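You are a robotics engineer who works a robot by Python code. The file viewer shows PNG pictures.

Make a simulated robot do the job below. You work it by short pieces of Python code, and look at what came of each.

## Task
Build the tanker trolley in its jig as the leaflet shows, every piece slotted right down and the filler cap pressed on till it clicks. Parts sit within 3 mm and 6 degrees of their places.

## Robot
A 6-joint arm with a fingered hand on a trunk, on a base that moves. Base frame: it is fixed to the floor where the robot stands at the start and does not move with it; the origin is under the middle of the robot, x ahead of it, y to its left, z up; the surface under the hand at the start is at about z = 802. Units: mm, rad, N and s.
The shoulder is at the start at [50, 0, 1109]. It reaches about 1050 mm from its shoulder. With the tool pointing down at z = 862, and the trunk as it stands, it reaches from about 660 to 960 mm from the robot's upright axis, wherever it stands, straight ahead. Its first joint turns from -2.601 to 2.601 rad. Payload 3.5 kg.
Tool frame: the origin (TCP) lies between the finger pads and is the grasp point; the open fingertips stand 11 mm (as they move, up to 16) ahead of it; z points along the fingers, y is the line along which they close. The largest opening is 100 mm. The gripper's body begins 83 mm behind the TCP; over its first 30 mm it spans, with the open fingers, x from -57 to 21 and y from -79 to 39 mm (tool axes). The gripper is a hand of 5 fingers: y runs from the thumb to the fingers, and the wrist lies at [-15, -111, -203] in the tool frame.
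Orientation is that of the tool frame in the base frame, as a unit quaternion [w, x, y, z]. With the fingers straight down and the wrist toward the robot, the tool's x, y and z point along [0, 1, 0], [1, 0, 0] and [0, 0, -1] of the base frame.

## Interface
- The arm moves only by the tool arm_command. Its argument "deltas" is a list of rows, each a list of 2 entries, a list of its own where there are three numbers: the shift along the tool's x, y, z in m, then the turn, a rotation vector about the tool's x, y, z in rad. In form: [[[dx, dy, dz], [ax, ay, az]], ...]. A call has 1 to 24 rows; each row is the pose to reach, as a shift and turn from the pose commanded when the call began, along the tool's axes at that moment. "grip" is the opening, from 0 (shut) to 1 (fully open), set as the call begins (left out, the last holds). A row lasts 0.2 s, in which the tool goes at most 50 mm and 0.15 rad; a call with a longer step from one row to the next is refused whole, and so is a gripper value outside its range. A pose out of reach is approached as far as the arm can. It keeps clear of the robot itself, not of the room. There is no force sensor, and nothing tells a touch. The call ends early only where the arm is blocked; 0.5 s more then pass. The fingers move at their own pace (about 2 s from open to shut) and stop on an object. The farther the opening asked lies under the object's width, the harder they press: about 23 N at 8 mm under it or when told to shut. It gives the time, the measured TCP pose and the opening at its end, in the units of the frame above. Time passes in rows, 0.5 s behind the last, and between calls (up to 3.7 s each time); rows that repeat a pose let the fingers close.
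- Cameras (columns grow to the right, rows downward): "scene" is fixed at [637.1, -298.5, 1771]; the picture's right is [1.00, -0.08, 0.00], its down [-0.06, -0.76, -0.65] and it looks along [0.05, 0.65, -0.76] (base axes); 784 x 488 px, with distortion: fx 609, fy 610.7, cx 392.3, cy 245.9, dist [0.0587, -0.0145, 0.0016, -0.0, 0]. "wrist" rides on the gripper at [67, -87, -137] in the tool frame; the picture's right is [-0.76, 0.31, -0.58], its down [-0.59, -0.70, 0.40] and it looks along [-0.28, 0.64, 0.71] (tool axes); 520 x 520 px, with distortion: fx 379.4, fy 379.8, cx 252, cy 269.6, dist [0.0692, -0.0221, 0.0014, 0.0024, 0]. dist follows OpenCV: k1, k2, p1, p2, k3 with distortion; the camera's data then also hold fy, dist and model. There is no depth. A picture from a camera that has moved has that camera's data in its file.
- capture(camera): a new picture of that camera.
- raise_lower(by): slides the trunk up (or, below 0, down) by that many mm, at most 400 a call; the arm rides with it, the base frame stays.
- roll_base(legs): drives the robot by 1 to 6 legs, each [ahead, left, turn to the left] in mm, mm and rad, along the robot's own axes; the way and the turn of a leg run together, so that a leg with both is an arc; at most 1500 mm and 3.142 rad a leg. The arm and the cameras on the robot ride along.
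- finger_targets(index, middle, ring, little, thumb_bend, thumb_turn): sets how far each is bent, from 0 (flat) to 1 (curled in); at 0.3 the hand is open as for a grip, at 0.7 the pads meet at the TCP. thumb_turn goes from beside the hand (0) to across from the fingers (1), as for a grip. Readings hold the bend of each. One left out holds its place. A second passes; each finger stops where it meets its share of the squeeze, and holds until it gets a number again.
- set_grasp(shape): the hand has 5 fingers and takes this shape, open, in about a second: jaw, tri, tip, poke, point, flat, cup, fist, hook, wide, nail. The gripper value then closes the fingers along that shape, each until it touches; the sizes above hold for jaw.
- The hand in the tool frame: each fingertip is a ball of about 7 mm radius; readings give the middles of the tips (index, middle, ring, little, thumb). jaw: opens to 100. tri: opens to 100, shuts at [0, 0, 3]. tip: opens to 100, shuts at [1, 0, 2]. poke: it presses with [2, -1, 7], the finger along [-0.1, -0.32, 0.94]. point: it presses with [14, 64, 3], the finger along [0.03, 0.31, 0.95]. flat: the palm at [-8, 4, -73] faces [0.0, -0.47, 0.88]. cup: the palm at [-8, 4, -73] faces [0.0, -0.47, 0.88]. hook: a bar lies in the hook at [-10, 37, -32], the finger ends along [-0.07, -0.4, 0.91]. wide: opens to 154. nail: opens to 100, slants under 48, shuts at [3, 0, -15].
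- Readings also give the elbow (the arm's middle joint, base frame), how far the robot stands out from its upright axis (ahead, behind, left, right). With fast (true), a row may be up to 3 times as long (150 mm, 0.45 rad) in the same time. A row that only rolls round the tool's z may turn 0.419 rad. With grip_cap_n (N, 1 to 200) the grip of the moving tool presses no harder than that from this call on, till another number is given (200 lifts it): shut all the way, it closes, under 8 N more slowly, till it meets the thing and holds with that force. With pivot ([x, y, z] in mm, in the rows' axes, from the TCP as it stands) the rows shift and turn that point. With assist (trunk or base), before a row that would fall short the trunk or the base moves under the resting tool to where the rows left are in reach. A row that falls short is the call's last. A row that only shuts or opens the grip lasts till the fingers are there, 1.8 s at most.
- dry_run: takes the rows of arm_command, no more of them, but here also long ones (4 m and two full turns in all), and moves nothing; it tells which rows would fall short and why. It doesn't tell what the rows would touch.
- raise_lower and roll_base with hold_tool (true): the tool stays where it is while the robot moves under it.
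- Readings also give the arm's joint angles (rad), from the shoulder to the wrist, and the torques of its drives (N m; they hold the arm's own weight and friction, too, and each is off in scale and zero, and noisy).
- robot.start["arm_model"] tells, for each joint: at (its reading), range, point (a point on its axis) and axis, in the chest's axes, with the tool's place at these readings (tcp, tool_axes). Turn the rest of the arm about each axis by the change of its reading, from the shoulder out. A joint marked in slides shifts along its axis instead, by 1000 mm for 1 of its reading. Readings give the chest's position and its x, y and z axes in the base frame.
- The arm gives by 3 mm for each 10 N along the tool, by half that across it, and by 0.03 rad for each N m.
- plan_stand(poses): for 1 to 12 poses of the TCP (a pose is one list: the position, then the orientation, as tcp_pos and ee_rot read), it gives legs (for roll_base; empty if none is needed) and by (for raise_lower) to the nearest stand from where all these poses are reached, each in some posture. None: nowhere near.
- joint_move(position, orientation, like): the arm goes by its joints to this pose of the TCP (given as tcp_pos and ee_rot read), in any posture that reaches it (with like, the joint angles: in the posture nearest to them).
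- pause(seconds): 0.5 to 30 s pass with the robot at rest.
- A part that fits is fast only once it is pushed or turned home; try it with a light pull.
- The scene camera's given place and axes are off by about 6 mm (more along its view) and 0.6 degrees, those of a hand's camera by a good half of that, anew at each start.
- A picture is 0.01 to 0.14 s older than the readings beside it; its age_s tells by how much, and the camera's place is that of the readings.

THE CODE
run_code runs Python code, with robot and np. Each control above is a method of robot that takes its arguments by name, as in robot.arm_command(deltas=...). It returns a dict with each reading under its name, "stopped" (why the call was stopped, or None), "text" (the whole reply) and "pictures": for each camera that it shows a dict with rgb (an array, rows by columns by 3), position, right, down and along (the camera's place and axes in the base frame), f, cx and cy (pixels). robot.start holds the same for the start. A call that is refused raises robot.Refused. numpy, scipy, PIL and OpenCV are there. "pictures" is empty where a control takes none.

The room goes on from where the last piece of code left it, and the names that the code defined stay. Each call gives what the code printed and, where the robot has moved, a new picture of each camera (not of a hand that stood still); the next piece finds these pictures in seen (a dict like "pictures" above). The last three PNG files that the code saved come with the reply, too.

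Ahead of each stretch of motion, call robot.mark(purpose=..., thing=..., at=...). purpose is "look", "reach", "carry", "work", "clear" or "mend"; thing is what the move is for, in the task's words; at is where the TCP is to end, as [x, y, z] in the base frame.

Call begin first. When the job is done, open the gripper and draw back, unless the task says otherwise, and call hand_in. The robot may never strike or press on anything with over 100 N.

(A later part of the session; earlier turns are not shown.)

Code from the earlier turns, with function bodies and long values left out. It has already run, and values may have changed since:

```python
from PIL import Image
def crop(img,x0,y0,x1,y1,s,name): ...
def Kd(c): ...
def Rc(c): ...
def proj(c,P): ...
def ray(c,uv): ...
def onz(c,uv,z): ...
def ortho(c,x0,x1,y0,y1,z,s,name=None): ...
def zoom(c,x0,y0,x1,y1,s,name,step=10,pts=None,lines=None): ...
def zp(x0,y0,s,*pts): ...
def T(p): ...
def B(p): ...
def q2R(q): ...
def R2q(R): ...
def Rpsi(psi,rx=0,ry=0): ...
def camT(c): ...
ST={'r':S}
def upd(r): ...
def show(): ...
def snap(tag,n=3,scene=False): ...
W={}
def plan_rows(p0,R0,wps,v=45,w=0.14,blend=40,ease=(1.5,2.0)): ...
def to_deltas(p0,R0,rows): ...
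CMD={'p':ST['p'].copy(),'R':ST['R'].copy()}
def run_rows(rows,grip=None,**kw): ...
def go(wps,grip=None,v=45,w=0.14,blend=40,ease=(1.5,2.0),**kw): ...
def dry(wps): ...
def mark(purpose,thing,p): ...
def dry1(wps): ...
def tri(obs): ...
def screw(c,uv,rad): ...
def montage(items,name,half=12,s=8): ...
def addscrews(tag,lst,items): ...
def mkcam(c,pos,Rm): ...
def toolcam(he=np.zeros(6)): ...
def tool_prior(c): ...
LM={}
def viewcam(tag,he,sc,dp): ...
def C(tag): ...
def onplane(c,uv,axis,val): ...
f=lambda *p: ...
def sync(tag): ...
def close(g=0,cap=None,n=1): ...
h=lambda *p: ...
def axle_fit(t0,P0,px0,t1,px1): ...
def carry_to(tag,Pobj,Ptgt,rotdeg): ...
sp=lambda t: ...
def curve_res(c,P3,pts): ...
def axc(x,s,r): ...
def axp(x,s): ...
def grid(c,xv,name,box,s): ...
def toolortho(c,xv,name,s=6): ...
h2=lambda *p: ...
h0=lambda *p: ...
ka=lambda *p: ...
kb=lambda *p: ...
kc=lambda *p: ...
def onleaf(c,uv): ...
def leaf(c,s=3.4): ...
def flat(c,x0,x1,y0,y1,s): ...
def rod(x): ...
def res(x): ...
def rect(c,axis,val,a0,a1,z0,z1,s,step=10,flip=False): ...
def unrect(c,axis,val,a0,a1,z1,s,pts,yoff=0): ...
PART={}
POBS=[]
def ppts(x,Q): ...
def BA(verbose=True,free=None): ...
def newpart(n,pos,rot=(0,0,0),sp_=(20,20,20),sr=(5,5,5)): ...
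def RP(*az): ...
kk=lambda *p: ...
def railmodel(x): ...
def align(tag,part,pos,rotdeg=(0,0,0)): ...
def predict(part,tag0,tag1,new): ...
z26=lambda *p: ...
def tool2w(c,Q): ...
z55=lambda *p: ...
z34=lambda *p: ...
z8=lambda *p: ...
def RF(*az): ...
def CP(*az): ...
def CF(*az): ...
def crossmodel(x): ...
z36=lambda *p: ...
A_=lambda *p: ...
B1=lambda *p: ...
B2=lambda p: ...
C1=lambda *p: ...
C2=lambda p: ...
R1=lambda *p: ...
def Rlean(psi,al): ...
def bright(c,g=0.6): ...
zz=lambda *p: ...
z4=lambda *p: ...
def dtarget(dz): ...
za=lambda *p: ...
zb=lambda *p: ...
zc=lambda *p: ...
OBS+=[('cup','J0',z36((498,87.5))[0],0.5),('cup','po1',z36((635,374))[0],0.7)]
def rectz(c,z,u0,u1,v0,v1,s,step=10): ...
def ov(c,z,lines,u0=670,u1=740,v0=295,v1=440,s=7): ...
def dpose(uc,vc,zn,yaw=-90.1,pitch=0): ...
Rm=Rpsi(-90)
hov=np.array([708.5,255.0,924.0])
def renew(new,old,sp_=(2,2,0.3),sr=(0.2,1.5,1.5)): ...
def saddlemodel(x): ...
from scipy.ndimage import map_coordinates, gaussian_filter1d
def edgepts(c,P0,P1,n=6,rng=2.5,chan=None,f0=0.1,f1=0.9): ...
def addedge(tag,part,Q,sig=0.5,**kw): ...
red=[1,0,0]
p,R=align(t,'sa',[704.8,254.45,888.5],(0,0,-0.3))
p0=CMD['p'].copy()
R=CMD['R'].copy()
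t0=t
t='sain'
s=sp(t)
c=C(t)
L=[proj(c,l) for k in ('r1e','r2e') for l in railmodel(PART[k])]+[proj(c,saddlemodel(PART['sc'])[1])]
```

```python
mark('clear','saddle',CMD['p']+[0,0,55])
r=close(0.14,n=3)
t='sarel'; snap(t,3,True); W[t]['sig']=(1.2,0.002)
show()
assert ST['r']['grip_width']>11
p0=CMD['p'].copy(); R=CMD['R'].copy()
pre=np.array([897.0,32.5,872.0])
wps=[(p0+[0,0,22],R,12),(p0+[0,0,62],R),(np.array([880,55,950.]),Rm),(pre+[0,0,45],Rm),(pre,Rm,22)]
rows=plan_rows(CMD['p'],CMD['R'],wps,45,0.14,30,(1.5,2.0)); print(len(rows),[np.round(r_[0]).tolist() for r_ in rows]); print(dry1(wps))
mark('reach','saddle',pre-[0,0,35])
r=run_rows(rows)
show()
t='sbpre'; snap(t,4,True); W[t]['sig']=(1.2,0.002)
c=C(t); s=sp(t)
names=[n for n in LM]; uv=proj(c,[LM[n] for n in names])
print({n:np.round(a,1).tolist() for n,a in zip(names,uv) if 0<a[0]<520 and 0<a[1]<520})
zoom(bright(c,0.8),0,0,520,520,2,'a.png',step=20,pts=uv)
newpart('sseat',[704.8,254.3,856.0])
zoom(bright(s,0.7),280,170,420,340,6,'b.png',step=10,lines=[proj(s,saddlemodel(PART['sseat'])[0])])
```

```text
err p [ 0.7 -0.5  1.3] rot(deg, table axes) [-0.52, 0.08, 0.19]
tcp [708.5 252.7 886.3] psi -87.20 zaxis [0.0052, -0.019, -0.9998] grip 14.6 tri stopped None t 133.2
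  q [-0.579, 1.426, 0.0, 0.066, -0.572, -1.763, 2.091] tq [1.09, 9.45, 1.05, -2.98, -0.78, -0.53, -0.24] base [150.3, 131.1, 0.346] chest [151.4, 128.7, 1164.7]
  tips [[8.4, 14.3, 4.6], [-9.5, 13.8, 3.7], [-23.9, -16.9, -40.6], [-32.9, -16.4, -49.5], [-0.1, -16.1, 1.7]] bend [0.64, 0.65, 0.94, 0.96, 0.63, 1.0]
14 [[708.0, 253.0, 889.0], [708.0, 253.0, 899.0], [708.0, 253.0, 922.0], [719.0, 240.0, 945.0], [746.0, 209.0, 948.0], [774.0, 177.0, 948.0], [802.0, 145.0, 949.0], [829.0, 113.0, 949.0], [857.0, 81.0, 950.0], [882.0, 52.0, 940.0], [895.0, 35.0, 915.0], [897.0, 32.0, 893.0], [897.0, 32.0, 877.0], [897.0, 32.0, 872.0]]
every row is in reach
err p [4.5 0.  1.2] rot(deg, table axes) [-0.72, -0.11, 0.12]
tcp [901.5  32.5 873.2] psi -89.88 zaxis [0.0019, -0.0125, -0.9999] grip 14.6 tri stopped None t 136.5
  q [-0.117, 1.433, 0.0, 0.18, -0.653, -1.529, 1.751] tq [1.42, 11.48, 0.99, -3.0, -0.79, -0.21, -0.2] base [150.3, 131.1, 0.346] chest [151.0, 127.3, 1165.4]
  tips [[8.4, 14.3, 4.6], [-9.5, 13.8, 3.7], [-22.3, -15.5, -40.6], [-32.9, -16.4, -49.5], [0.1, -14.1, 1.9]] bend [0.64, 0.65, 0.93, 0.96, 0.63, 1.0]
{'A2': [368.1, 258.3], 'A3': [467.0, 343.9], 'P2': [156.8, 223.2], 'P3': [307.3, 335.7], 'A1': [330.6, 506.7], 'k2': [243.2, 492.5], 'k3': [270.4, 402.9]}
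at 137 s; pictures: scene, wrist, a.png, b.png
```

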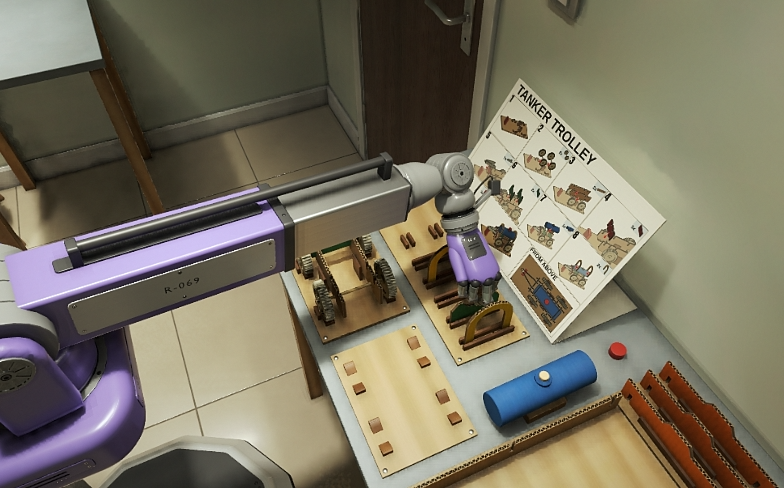

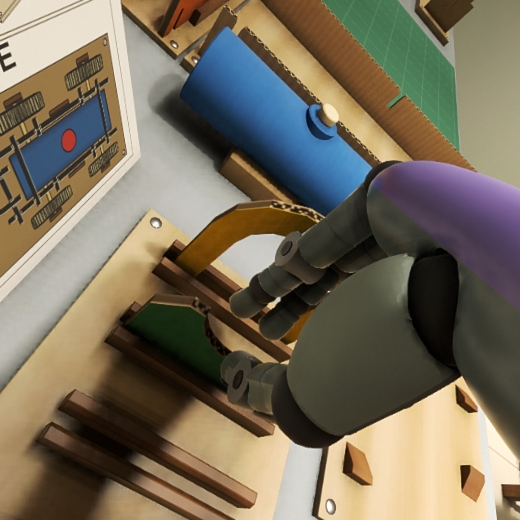

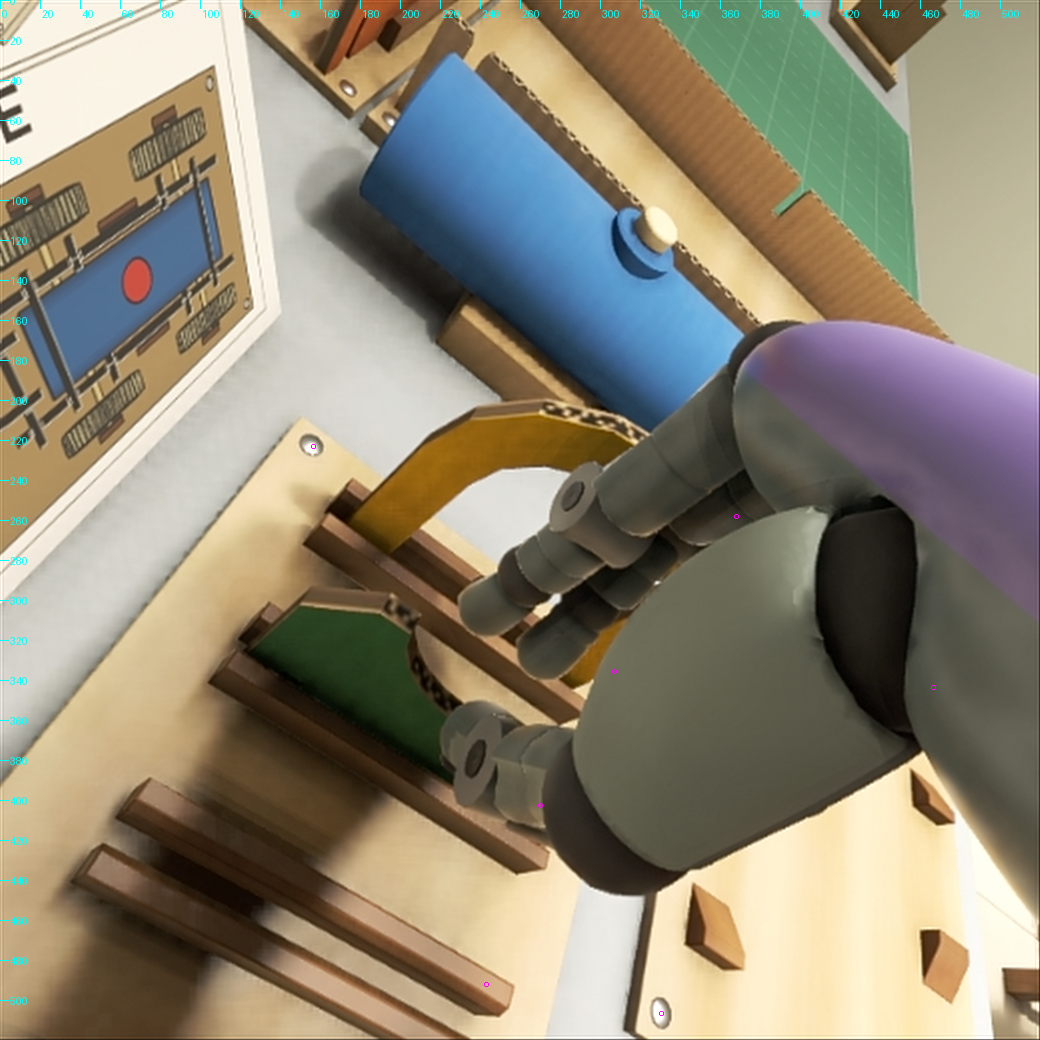

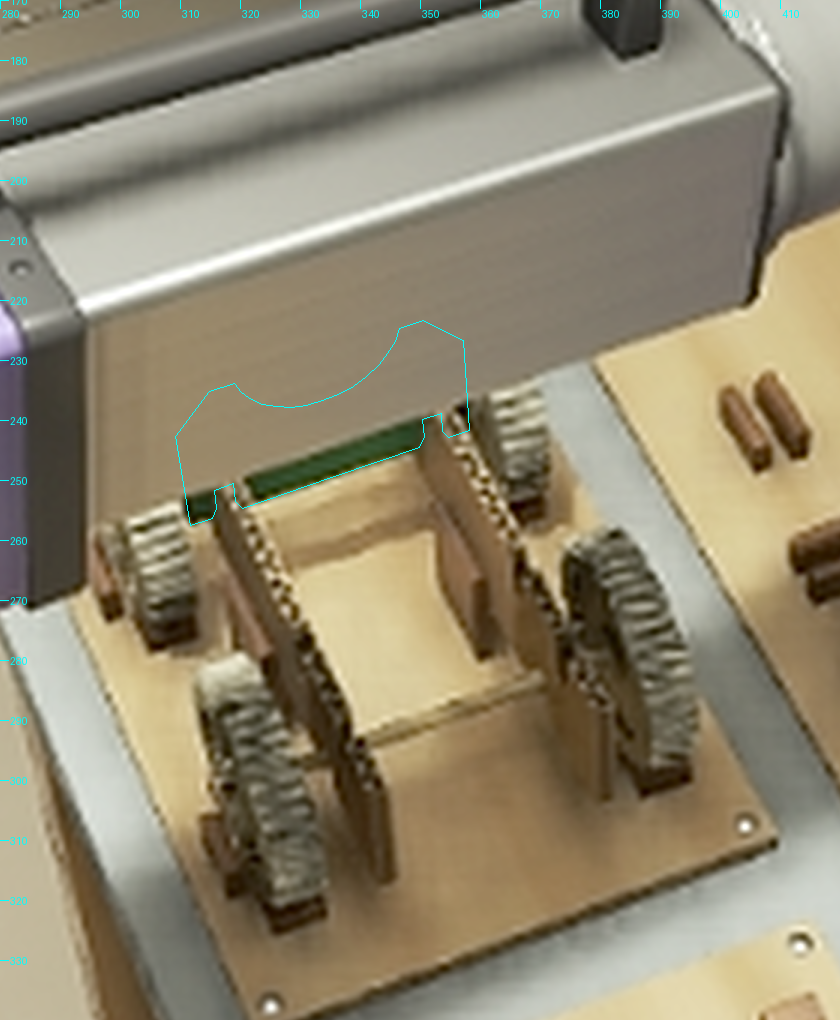

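```python
for n,rad in [('P2',7),('A1',8)]:
    uv=screw(c,proj(c,[LM[n]])[0],rad); OBS.append((t,n,uv,0.5)); print(n,uv,proj(c,[LM[n]])[0])
BA(free=[t]); c=C(t); print(c['tp'])
newpart('s2rack',[893.5,32.4,806.9])
zoom(bright(c,0.6),100,270,260,410,6,'a.png',step=10,lines=[proj(c,l) for l in saddlemodel(PART['s2rack'])])
```

```text
P2 [155.5 222. ] [156.8 223.2]
A1 [330.5 506.2] [330.6 506.7]
cost 0.6
views {'sbpre': [-0.9, -0.1, -0.5]}
[898.9  32.9 872.7]
at 137 s; pictures: a.png
```

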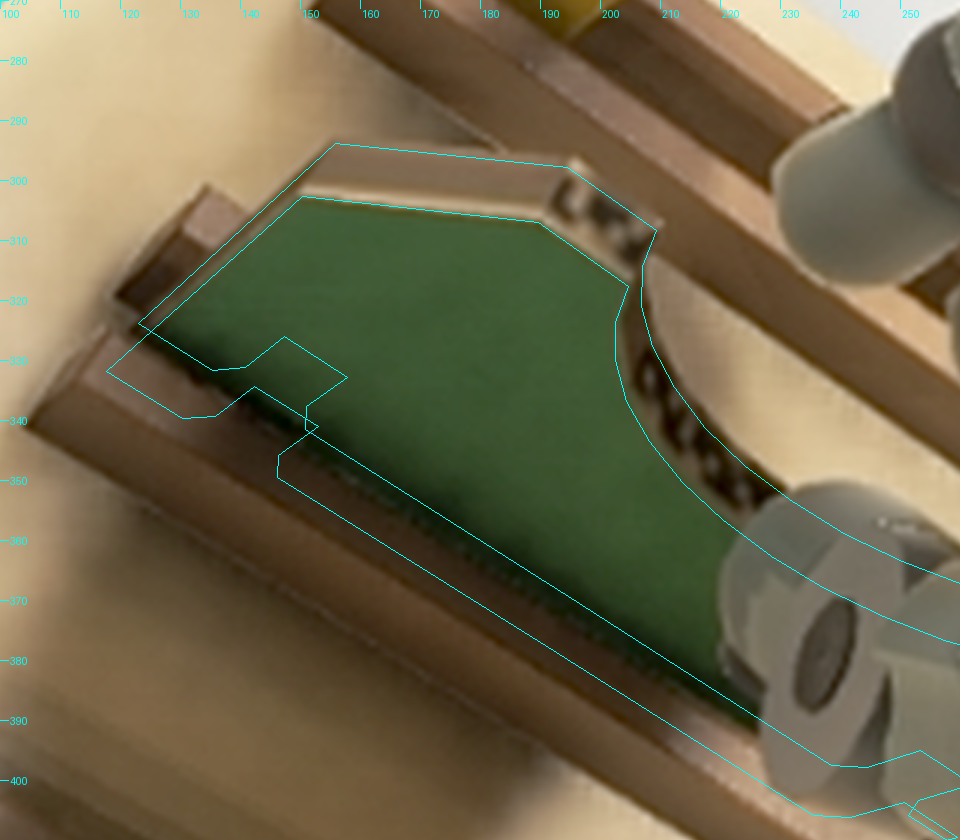

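```python
sync(t)
g=np.array([897.5,32.6,837.3]); mark('reach','saddle',g)
r=go([(g,Rm,12)],blend=3)
r=close(0,16,n=6)
show()
t='sbgrip'; snap(t,3,True); W[t]['sig']=(1.2,0.002)
tips=np.array(ST['r']['fingertips'])
assert 5.5<tips[0,1]<9.5 and 5.5<tips[1,1]<9.5 and ST['r']['grip_width']<6
p0=CMD['p'].copy(); cl=C('salow')
hov=cl['tp']+[0.5,-84,4]; Rh=cl['tR']
mark('carry','saddle',hov-[0,0,35])
wps=[(p0+[0,0,14],Rm,7),(p0+[0,2,60],Rm),(np.array([850,60,945.]),Rm),(hov+[10,-6,20],Rh),(hov,Rh,12)]
print(dry1(wps))
r=go(wps,blend=30)
show()
t='sbover'; snap(t,4,True); W[t]['sig']=(1.2,0.002)
c=C(t); s=sp(t)
names=[n for n in LM]; uv=proj(c,[LM[n] for n in names])
print({n:np.round(a,1).tolist() for n,a in zip(names,uv) if 0<a[0]<520 and 0<a[1]<520})
zoom(bright(c,0.8),0,0,520,520,2,'a.png',step=20,pts=uv)
zoom(bright(c,0.7),130,240,260,370,8,'b.png',step=10)
zoom(s,280,190,420,340,6,'c.png',step=10)
```

```text
err p [1.6 0.4 2.3] rot(deg, table axes) [0.34, -0.06, 0.01]
err p [-0.4 -0.5  1.5] rot(deg, table axes) [0.23, -0.04, 0.12]
tcp [897.1  32.1 838.8] psi -89.88 zaxis [0.0007, 0.0039, -1.0] grip 0.4 tri stopped None t 139.9
  q [-0.112, 1.382, 0.0, 0.183, -0.639, -1.484, 1.772] tq [0.48, 11.98, 1.02, -3.07, -0.56, -0.16, -0.17] base [150.3, 131.1, 0.346] chest [150.9, 127.1, 1165.4]
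  tips [[9.1, 6.8, 2.7], [-5.8, 5.2, 3.9], [-22.5, -19.1, -52.4], [-32.1, -18.1, -61.0], [1.0, -8.5, 2.2]] bend [0.7, 0.7, 1.0, 1.0, 0.68, 1.0]
Traceback (most recent call last):
  File "code116", line 8, in <module>
    assert 5.5<tips[0,1]<9.5 and 5.5<tips[1,1]<9.5 and ST['r']['grip_width']<6
           ^^^^^^^^^^^^^^^^^^^^^^^^^^^^^^^^^^^^^^^^^^^^^^^^^^^^^^^^^^^^^^^^^^^
AssertionError
at 140 s; pictures: scene, wrist
```

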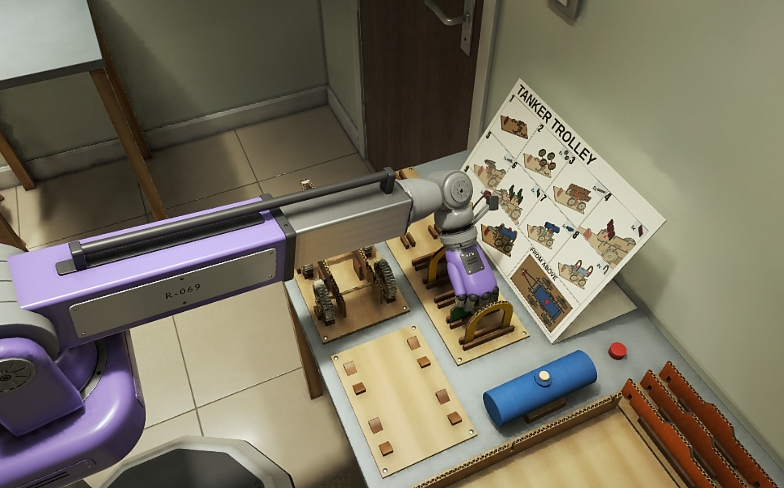

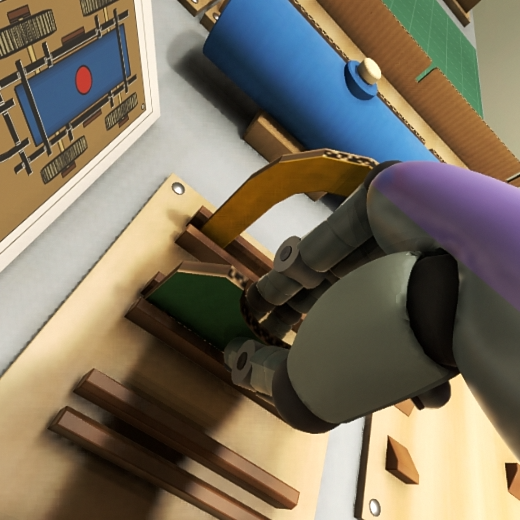

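```python
a=zoom(bright(C('sagrip'),0.6),130,230,320,400,3.7,None); b=zoom(bright(C('sbgrip'),0.6),130,230,320,400,3.7,None)
Image.fromarray(np.hstack([a,b])).save('a.png')
```

```text
at 140 s; pictures: a.png
```

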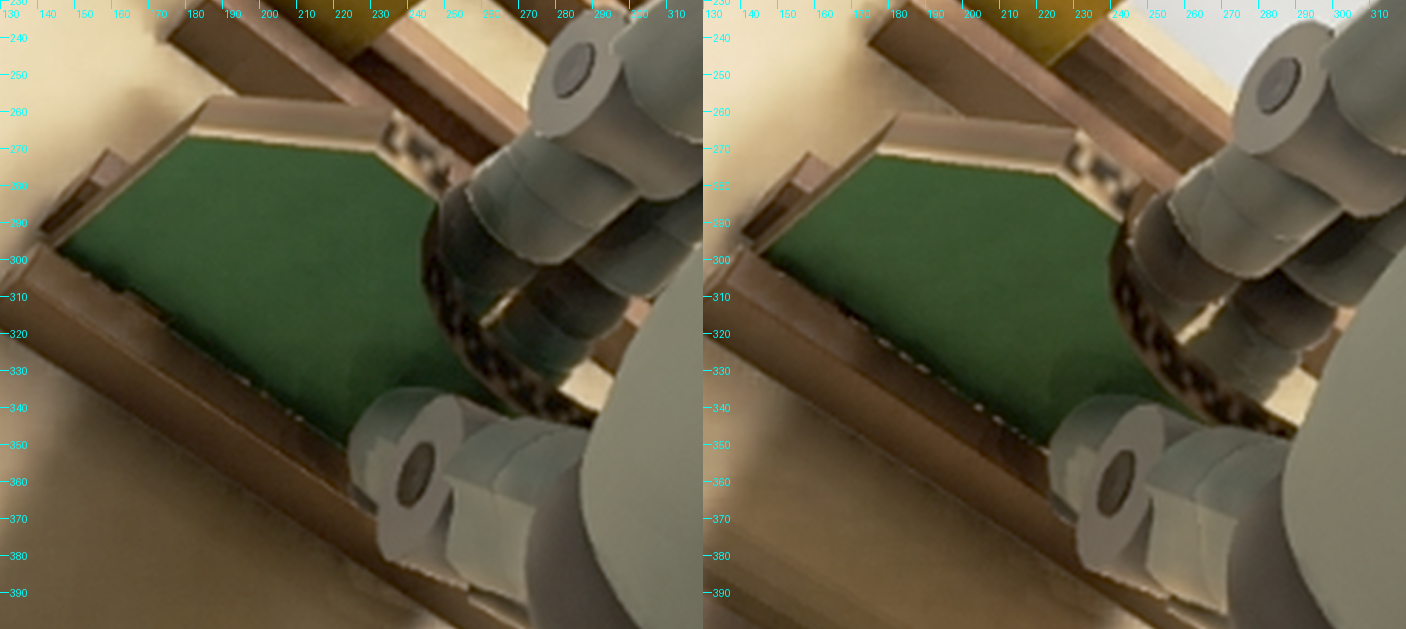

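```python
p0=CMD['p'].copy(); cl=C('salow')
hov=cl['tp']+[0.5,-84,5]; Rh=cl['tR']
mark('carry','saddle',hov-[0,0,36])
wps=[(p0+[0,0,14],Rm,7),(p0+[0,2,60],Rm),(np.array([850,60,945.]),Rm),(hov+[10,-6,20],Rh),(hov,Rh,12)]
d=dry1(wps); print(d); assert 'every' in d
r=go(wps,blend=30)
show()
t='sbover'; snap(t,4,True); W[t]['sig']=(1.2,0.002)
c=C(t); s=sp(t)
names=[n for n in LM]; uv=proj(c,[LM[n] for n in names])
print({n:np.round(a,1).tolist() for n,a in zip(names,uv) if 0<a[0]<520 and 0<a[1]<520})
zoom(bright(c,0.8),0,0,520,520,2,'a.png',step=20,pts=uv)
zoom(bright(c,0.7),130,240,260,370,8,'b.png',step=10)
zoom(s,280,190,420,340,6,'c.png',step=10)
```

```text
every row is in reach
err p [ 0.8 -0.8  2.7] rot(deg, table axes) [0.34, 0.09, 0.32]
tcp [709.1 168.4 924.4] psi -86.96 zaxis [0.0031, -0.0065, -1.0] grip 0.3 tri stopped None t 142.9
  q [-0.435, 1.492, 0.0, 0.021, -0.607, -1.733, 1.929] tq [0.89, 9.04, 1.17, -1.94, -0.76, -0.32, -0.28] base [150.3, 131.1, 0.346] chest [150.9, 127.5, 1166.1]
  tips [[7.9, 4.1, 1.5], [-9.9, 6.0, 3.9], [-21.8, -18.7, -55.0], [-31.6, -17.8, -63.0], [-2.7, -9.6, 2.0]] bend [0.71, 0.7, 1.0, 1.0, 0.68, 1.0]
{'A0': [288.8, 325.8], 'A2': [247.7, 106.7], 'A3': [337.3, 195.0], 'J2': [116.5, 245.3], 'J3': [278.3, 370.0], 'P2': [32.2, 3.5], 'P3': [163.7, 122.8], 'g1': [193.1, 466.5], 'po1': [170.4, 445.4], 'g2': [169.7, 451.5], 'c3': [264.0, 385.6], 'c4': [246.6, 372.2], 'g3': [97.5, 404.9], 'A1': [151.4, 213.9], 'g4': [52.8, 468.6], 'k1': [19.2, 209.7], 'k2': [70.6, 171.5], 'k3': [111.8, 139.9]}
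at 143 s; pictures: scene, wrist, a.png, b.png, c.png
```

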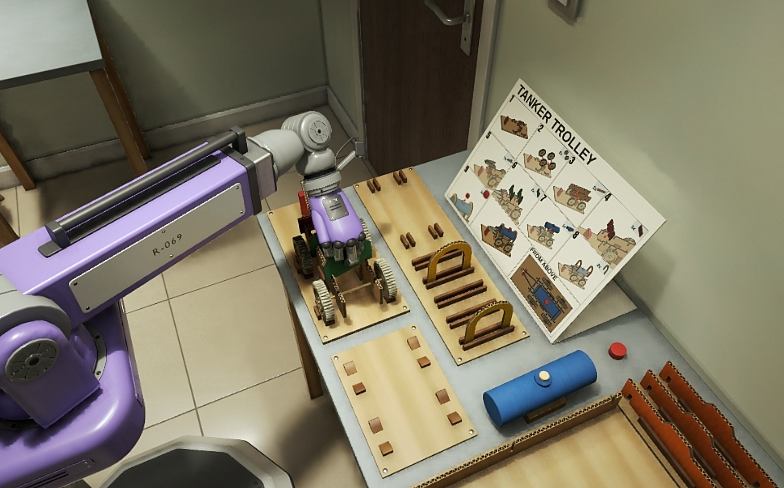

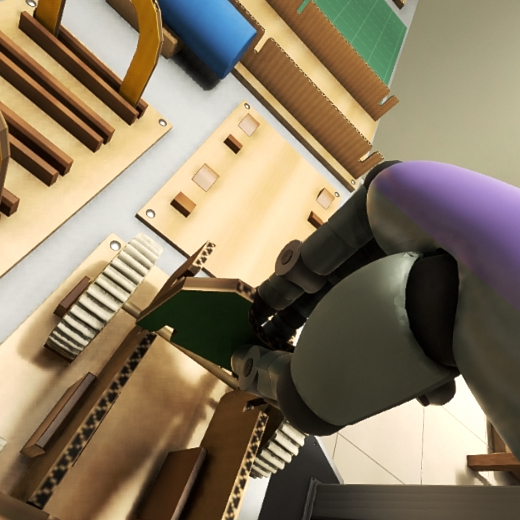

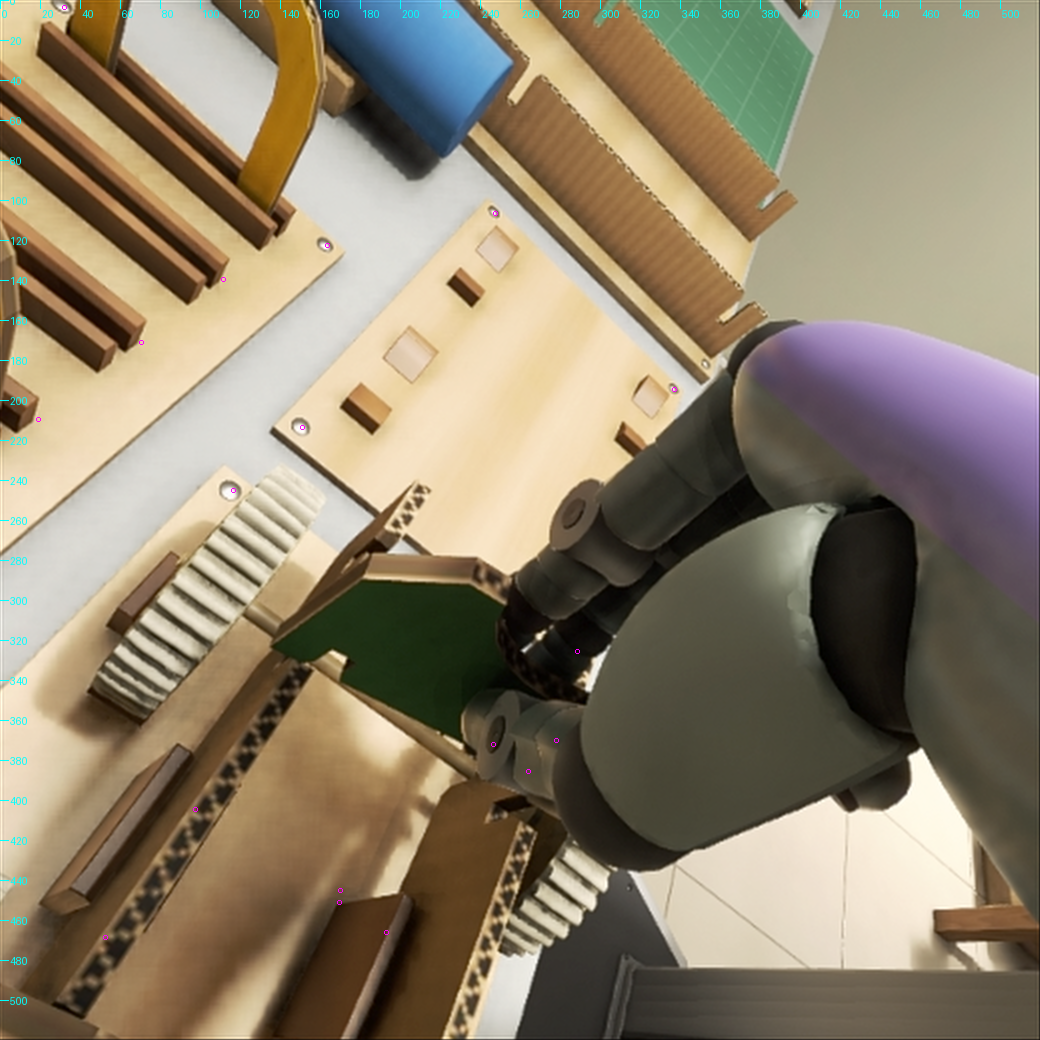

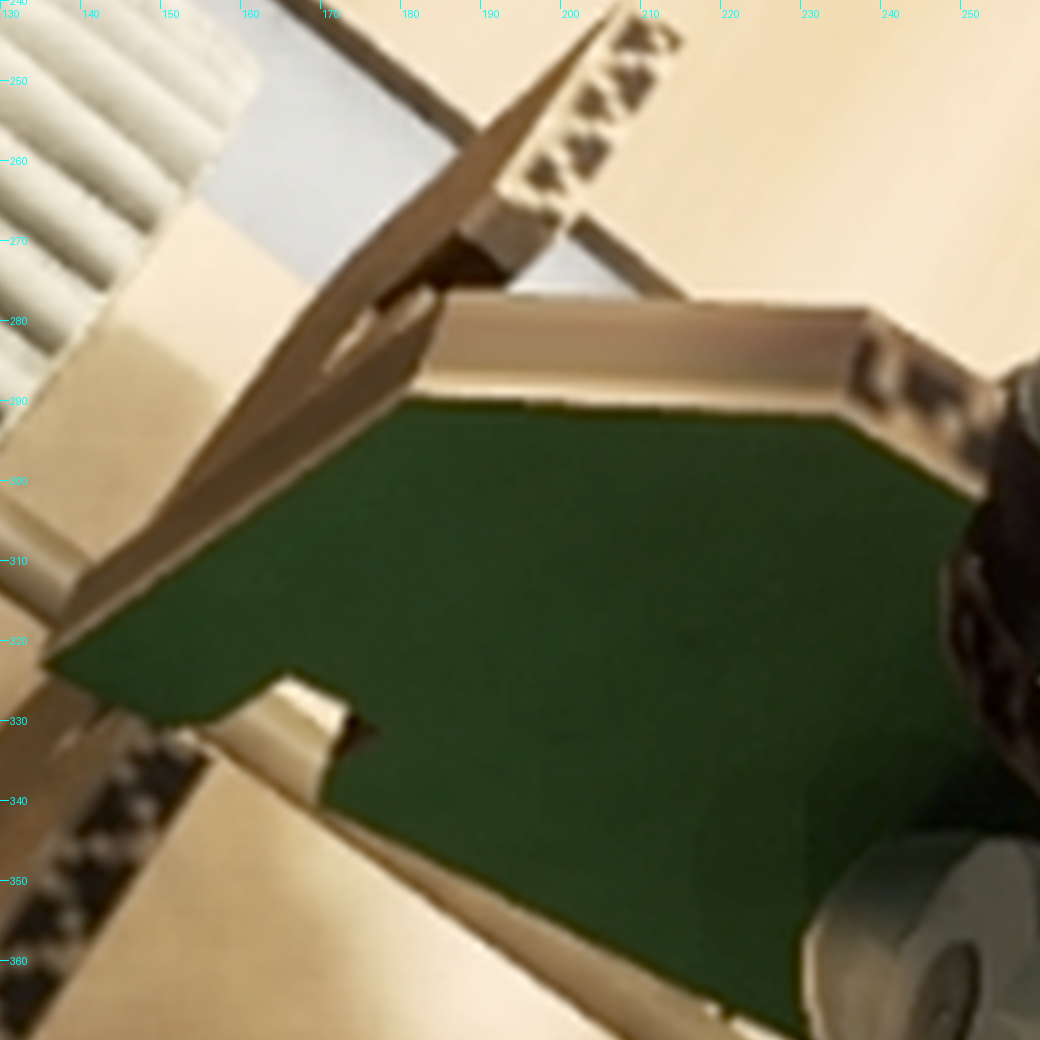

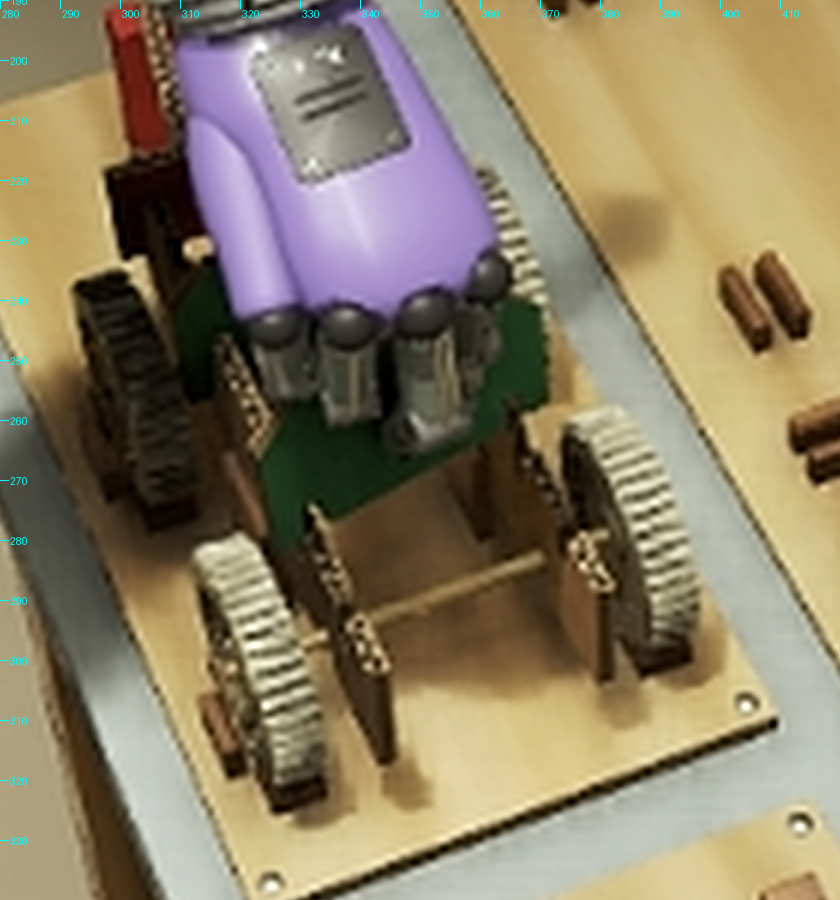

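```python
for n,rad in [('J2',6),('A1',5),('A2',4),('A3',3),('P3',5)]:
    uv=screw(c,proj(c,[LM[n]])[0],rad); OBS.append((t,n,uv,0.5))
BA(free=[t]); c=C(t)
newpart('ta',[704,170,894],(0,0,8),sp_=(4,4,3),sr=(5,5,8))
POBS.append((t,'ta',np.vstack([CF((48.7,0),(48.7,43.9),(35.8,59.2),(39.25,13),(32.75,13),(41,0),(31,0)),CP((48.7,43.9),(35.8,59.2),(27.6,59.2))]),
  np.array([(134.8,323),(180,289.2),(234.5,291.7),(165,324),(177.3,331),(149.5,331),(169.5,340.3),(185.3,276.3),(238.7,278.3),(255,289)]),0.7))
POBS.append((t,'ta',CF((-30,0),(30,0)),np.array([(190,350.7),(210,360.7),(225,367.8)]),0.5,'line'))
BA(free=['ta'])
addedge('S:'+t,'ta',CP((-28,0),(28,0)),chan=red,sig=0.6)
addedge('S:'+t,'ta',CP((48.7,5),(48.7,30)),chan=red,n=2,sig=0.6)
addedge('S:'+t,'ta',CP((-48.7,5),(-48.7,35)),chan=red,n=2,sig=0.6)
BA(free=['ta'])
L=[proj(c,l) for k in ('r1e','r2e') for l in railmodel(PART[k])]
zoom(bright(c,0.6),130,230,290,440,5,'a.png',step=10,lines=L+[proj(c,saddlemodel(PART['ta'])[1])])
zoom(bright(c,0.6),200,370,290,440,10,'b.png',step=10)
zoom(bright(s,0.7),310,230,390,300,12,'c.png',step=10,lines=[proj(s,saddlemodel(PART['ta'])[0])])
```

```text
sbover {'A2': [-0.8, 0.9]}
cost 5.3
views {'sbover': [-1.0, -1.1, -0.9]}
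sbover ta [-1.2, 0.2, 0.7, -0.8, -0.5, -0.8, 0.7, 0.3, 1.6, -0.0, -0.2, -0.2, -0.6, -0.0, -0.1, 0.4, -1.2, 0.3, 0.8, 0.8]
sbover ta [-0.0, -0.2, 0.1]
cost 9.4
views {}
ta [703.  170.8 895. ] [-0.41, -1.92, 10.88] sd [0.3 0.6 1.3] [0.41, 0.31, 0.4]
S:sbover [[-28.0, -3.0, 0.0], [28.0, -3.0, 0.0]] [ 1.3  1.4  1.3 -1.7 -2.3 -2. ]
S:sbover [[49.0, -3.0, 5.0], [49.0, -3.0, 30.0]] [0.2 0.5]
S:sbover [[-49.0, -3.0, 5.0], [-49.0, -3.0, 35.0]] [-1.6 -2. ]
S:sbover ta [1.3, 1.4, 1.3, -1.7, -2.3, -2.0]
S:sbover ta [0.2, 0.5]
S:sbover ta [-1.6, -2.0]
sbover ta [-1.2, 0.2, 0.7, -0.8, -0.4, -0.7, 0.7, 0.3, 1.6, -0.0, -0.1, -0.2, -0.6, 0.0, -0.0, 0.4, -1.1, 0.4, 0.8, 0.9]
sbover ta [-0.0, -0.2, 0.1]
cost 33.4
views {}
ta [703.  170.8 895.1] [-0.42, -1.93, 10.84] sd [0.2 0.4 0.8] [0.31, 0.26, 0.37]
at 143 s; pictures: a.png, b.png, c.png
```

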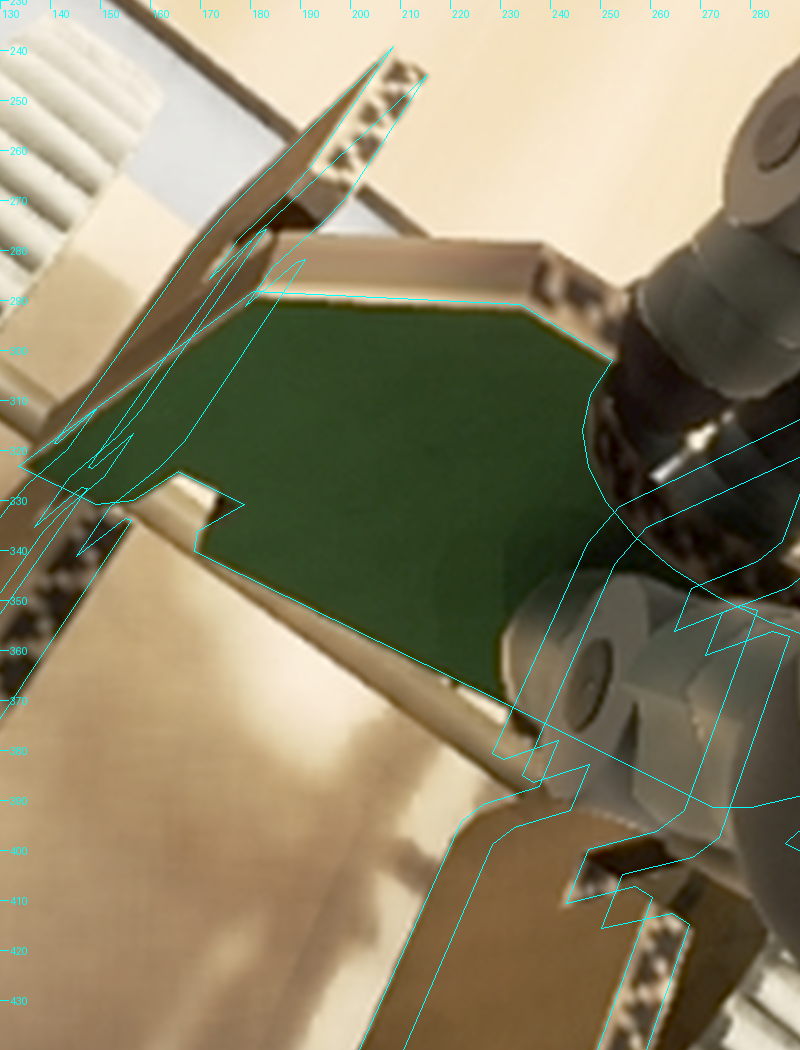

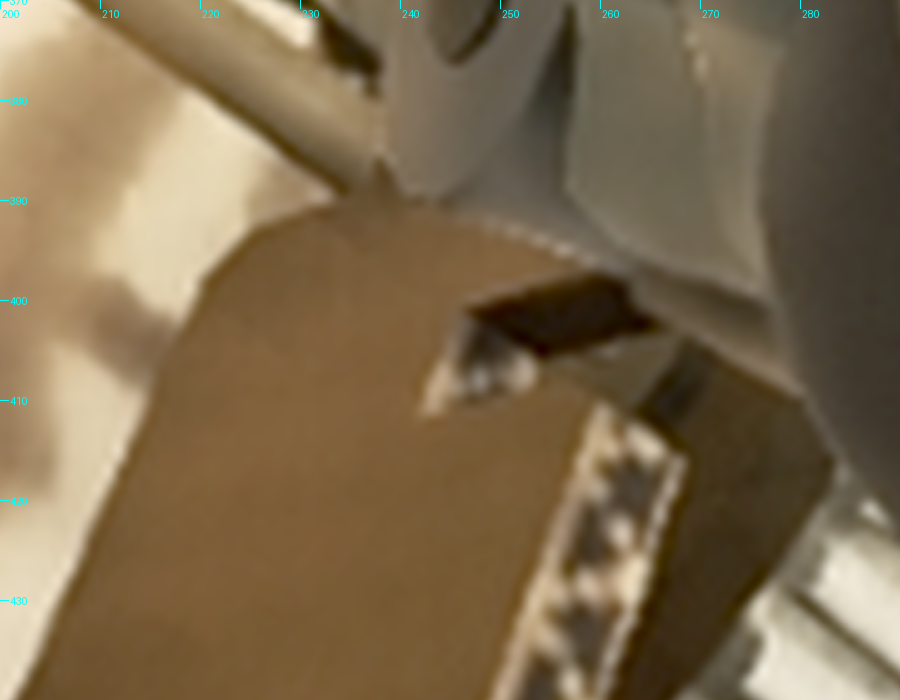

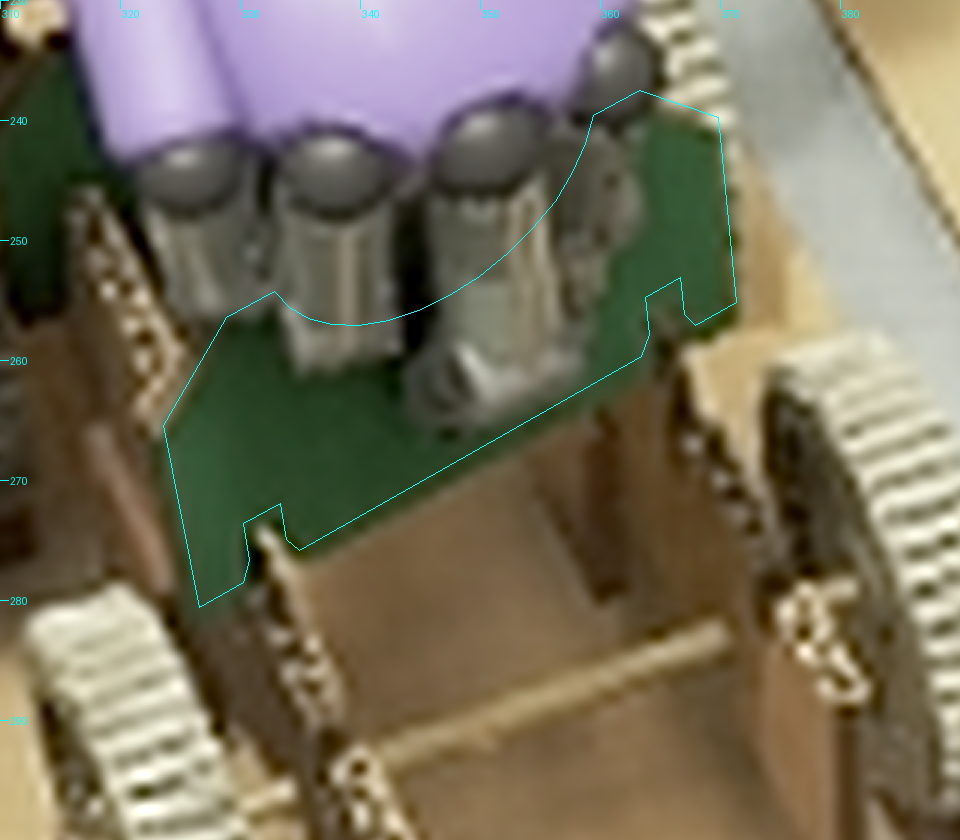

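```python
POBS[:]=[o for o in POBS if not(o[0]=='S:'+t)]
addedge('S:'+t,'ta',CP((-29,0),(-2,0)),chan=red,sig=0.4,n=4,rng=2)
BA(free=['ta'],verbose=False)
addedge('S:'+t,'ta',CP((5,0),(26,0)),chan=red,sig=0.4,n=3,rng=1.2)
addedge('S:'+t,'ta',CP((48.7,5),(48.7,30)),chan=red,n=2,sig=0.5,rng=1.2)
renew('r1f','r1e'); renew('r2f','r2e')
POBS.append((t,'r1f',np.vstack([RF((-105,52),(-83,52),(-37,52)),RP((-105,52),(-83,52),(-37,52))]),np.array([(208,239.8),(191.5,263.5),(145.5,327.5),(215.5,245),(200,269),(156.5,334.3)]),0.8))
POBS.append((t,'r2f',np.vstack([RF((-38.75,35),(-45.25,35),(-37,52)),RP((-37,52))]),np.array([(242,411.5),(246.7,401),(259.7,410),(268.5,415.3)]),0.8))
addedge(t,'r1f',RP((-30,52),(30,52)),sig=0.7,n=4); addedge(t,'r2f',RP((-25,52),(15,52)),sig=0.7,n=4)
BA(free=[t,'ta','r1f','r2f']); c=C(t)
for k in ('r2f','r1f'): print(k,ppts(PART[k],[[0,-42,52],[0,-42,35],[0,42,52]]))
print(ppts(PART['ta'],[[-36,0,0],[36,0,0]]),c['tp'])
```

```text
S:sbover [[-29.0, -3.0, 0.0], [-2.0, -3.0, 0.0]] [1.3 1.3 1.4 1.4]
S:sbover [[5.0, -3.0, 0.0], [26.0, -3.0, 0.0]] [ 0.3  0.4 -0.1]
S:sbover [[49.0, -3.0, 5.0], [49.0, -3.0, 30.0]] [0.2 0.7]
sbover [[-3.0, -30.0, 52.0], [-3.0, 30.0, 52.0]] [-1.  -1.4 -1.5  1.4]
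sbover [[-3.0, -25.0, 52.0], [-3.0, 15.0, 52.0]] [-1.2  0.1 -0.7 -1.1]
S:sbover ta [-0.1, -0.0, 0.1, 0.1]
S:sbover ta [0.2, 0.3, -0.3]
S:sbover ta [-0.0, 0.5]
sbover {'A2': [-0.7, 0.8]}
sbover ta [-1.1, 0.3, 1.1, -0.8, -0.5, -0.9, 0.7, 0.3, 1.5, -0.2, -0.2, -0.2, -0.8, -0.1, 0.2, 0.6, -1.4, 0.4, 0.3, 0.7]
sbover ta [-0.1, -0.2, 0.0]
sbover r1f [0.7, -0.6, 0.3, 0.2, 1.8, 0.7, 0.1, -0.2, -0.7, 0.5, -0.2, 0.2]
sbover r2f [0.8, -0.1, 0.2, -0.5, 0.4, 0.3, -1.0, 0.4]
sbover r1f [-0.7, -1.1, -1.1, 2.0]
sbover r2f [-1.0, 0.6, 0.0, -0.1]
cost 29.3
views {'sbover': [-0.8, -1.6, -1.7]}
ta [703.1 169.5 892.8] [-0.1, -2.11, 11.02] sd [0.4 0.3 0.5] [0.34, 0.28, 0.36]
r1f [739.5 212.4 833.8] [0.24, 1.35, -0.58] sd [1.2 0.5 0.3] [0.18, 1.25, 0.21]
r2f [669.3 212.7 834.1] [-0.34, -0.33, 0.12] sd [1.  0.5 0.3] [0.2, 1.03, 0.47]
r2f [[669.1 171.  886.4]
 [669.2 170.9 869.4]
 [668.9 255.  885.9]]
r1f [[740.3 170.2 885.6]
 [739.9 170.3 868.6]
 [741.1 254.2 886. ]]
[[667.8 162.6 891.5]
 [738.4 176.4 894.1]] [707.2 167.3 922.2]
at 143 s; pictures: none, as the robot has not moved
```

```python
sync(t)
p,R=align(t,'ta',[704.7,170.55,889.0],(0,0,-0.6))
d=dry1([(p,R),(p-[0,0,34],R)]); print(d); assert 'every' in d
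mark('carry','saddle',p-[0,0,33])
r=go([(p,R,5)],w=0.07)
show()
t0=t; t='sblow'; snap(t,4,True); W[t]['sig']=(1.2,0.002)
c=C(t); s=sp(t)
for n,rad in [('J2',6),('A1',5),('A2',4),('A3',3),('P3',5)]:
    uv=screw(c,proj(c,[LM[n]])[0],rad); OBS.append((t,n,uv,0.5))
BA(free=[t]); c=C(t); predict('ta',t0,t,'tb'); print(PART['tb'][:3],np.degrees(PART['tb'][3:]))
L=[proj(c,l) for k in ('r1f','r2f') for l in railmodel(PART[k])]+[proj(c,saddlemodel(PART['tb'])[1])]
zoom(bright(c,0.6),110,240,280,420,6,'a.png',step=10,lines=L)
zoom(bright(c,0.6),110,240,280,420,6,'b.png',step=10)
zoom(bright(s,0.7),310,230,390,300,12,'c.png',step=10,lines=[proj(s,saddlemodel(PART['tb'])[0])])
```

```text
every row is in reach
err p [ 2.5 -0.3  1.6] rot(deg, table axes) [-0.07, -0.16, -0.15]
tcp [711.8 167.1 919.8] psi -98.89 zaxis [-0.0335, -0.0018, -0.9994] grip 0.1 tri stopped None t 144.4
  q [-0.41, 1.491, 0.0, 0.051, -0.546, -1.857, 2.068] tq [1.44, 9.59, 1.11, -1.68, -0.69, -0.62, -0.27] base [150.3, 131.1, 0.346] chest [150.9, 127.6, 1166.1]
  tips [[7.9, 4.1, 1.5], [-6.1, 6.6, 3.7], [-21.8, -18.7, -55.0], [-31.6, -17.8, -63.0], [-1.6, -9.6, 3.1]] bend [0.71, 0.69, 1.0, 1.0, 0.69, 1.0]
sblow {'P3': [0.1, -0.8]}
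cost 2.5
views {'sblow': [-0.5, 0.3, 0.2]}
[705.4 171.5 890.3] [-0.  -0.2 -0.9]
at 144 s; pictures: scene, wrist, a.png, b.png, c.png
```

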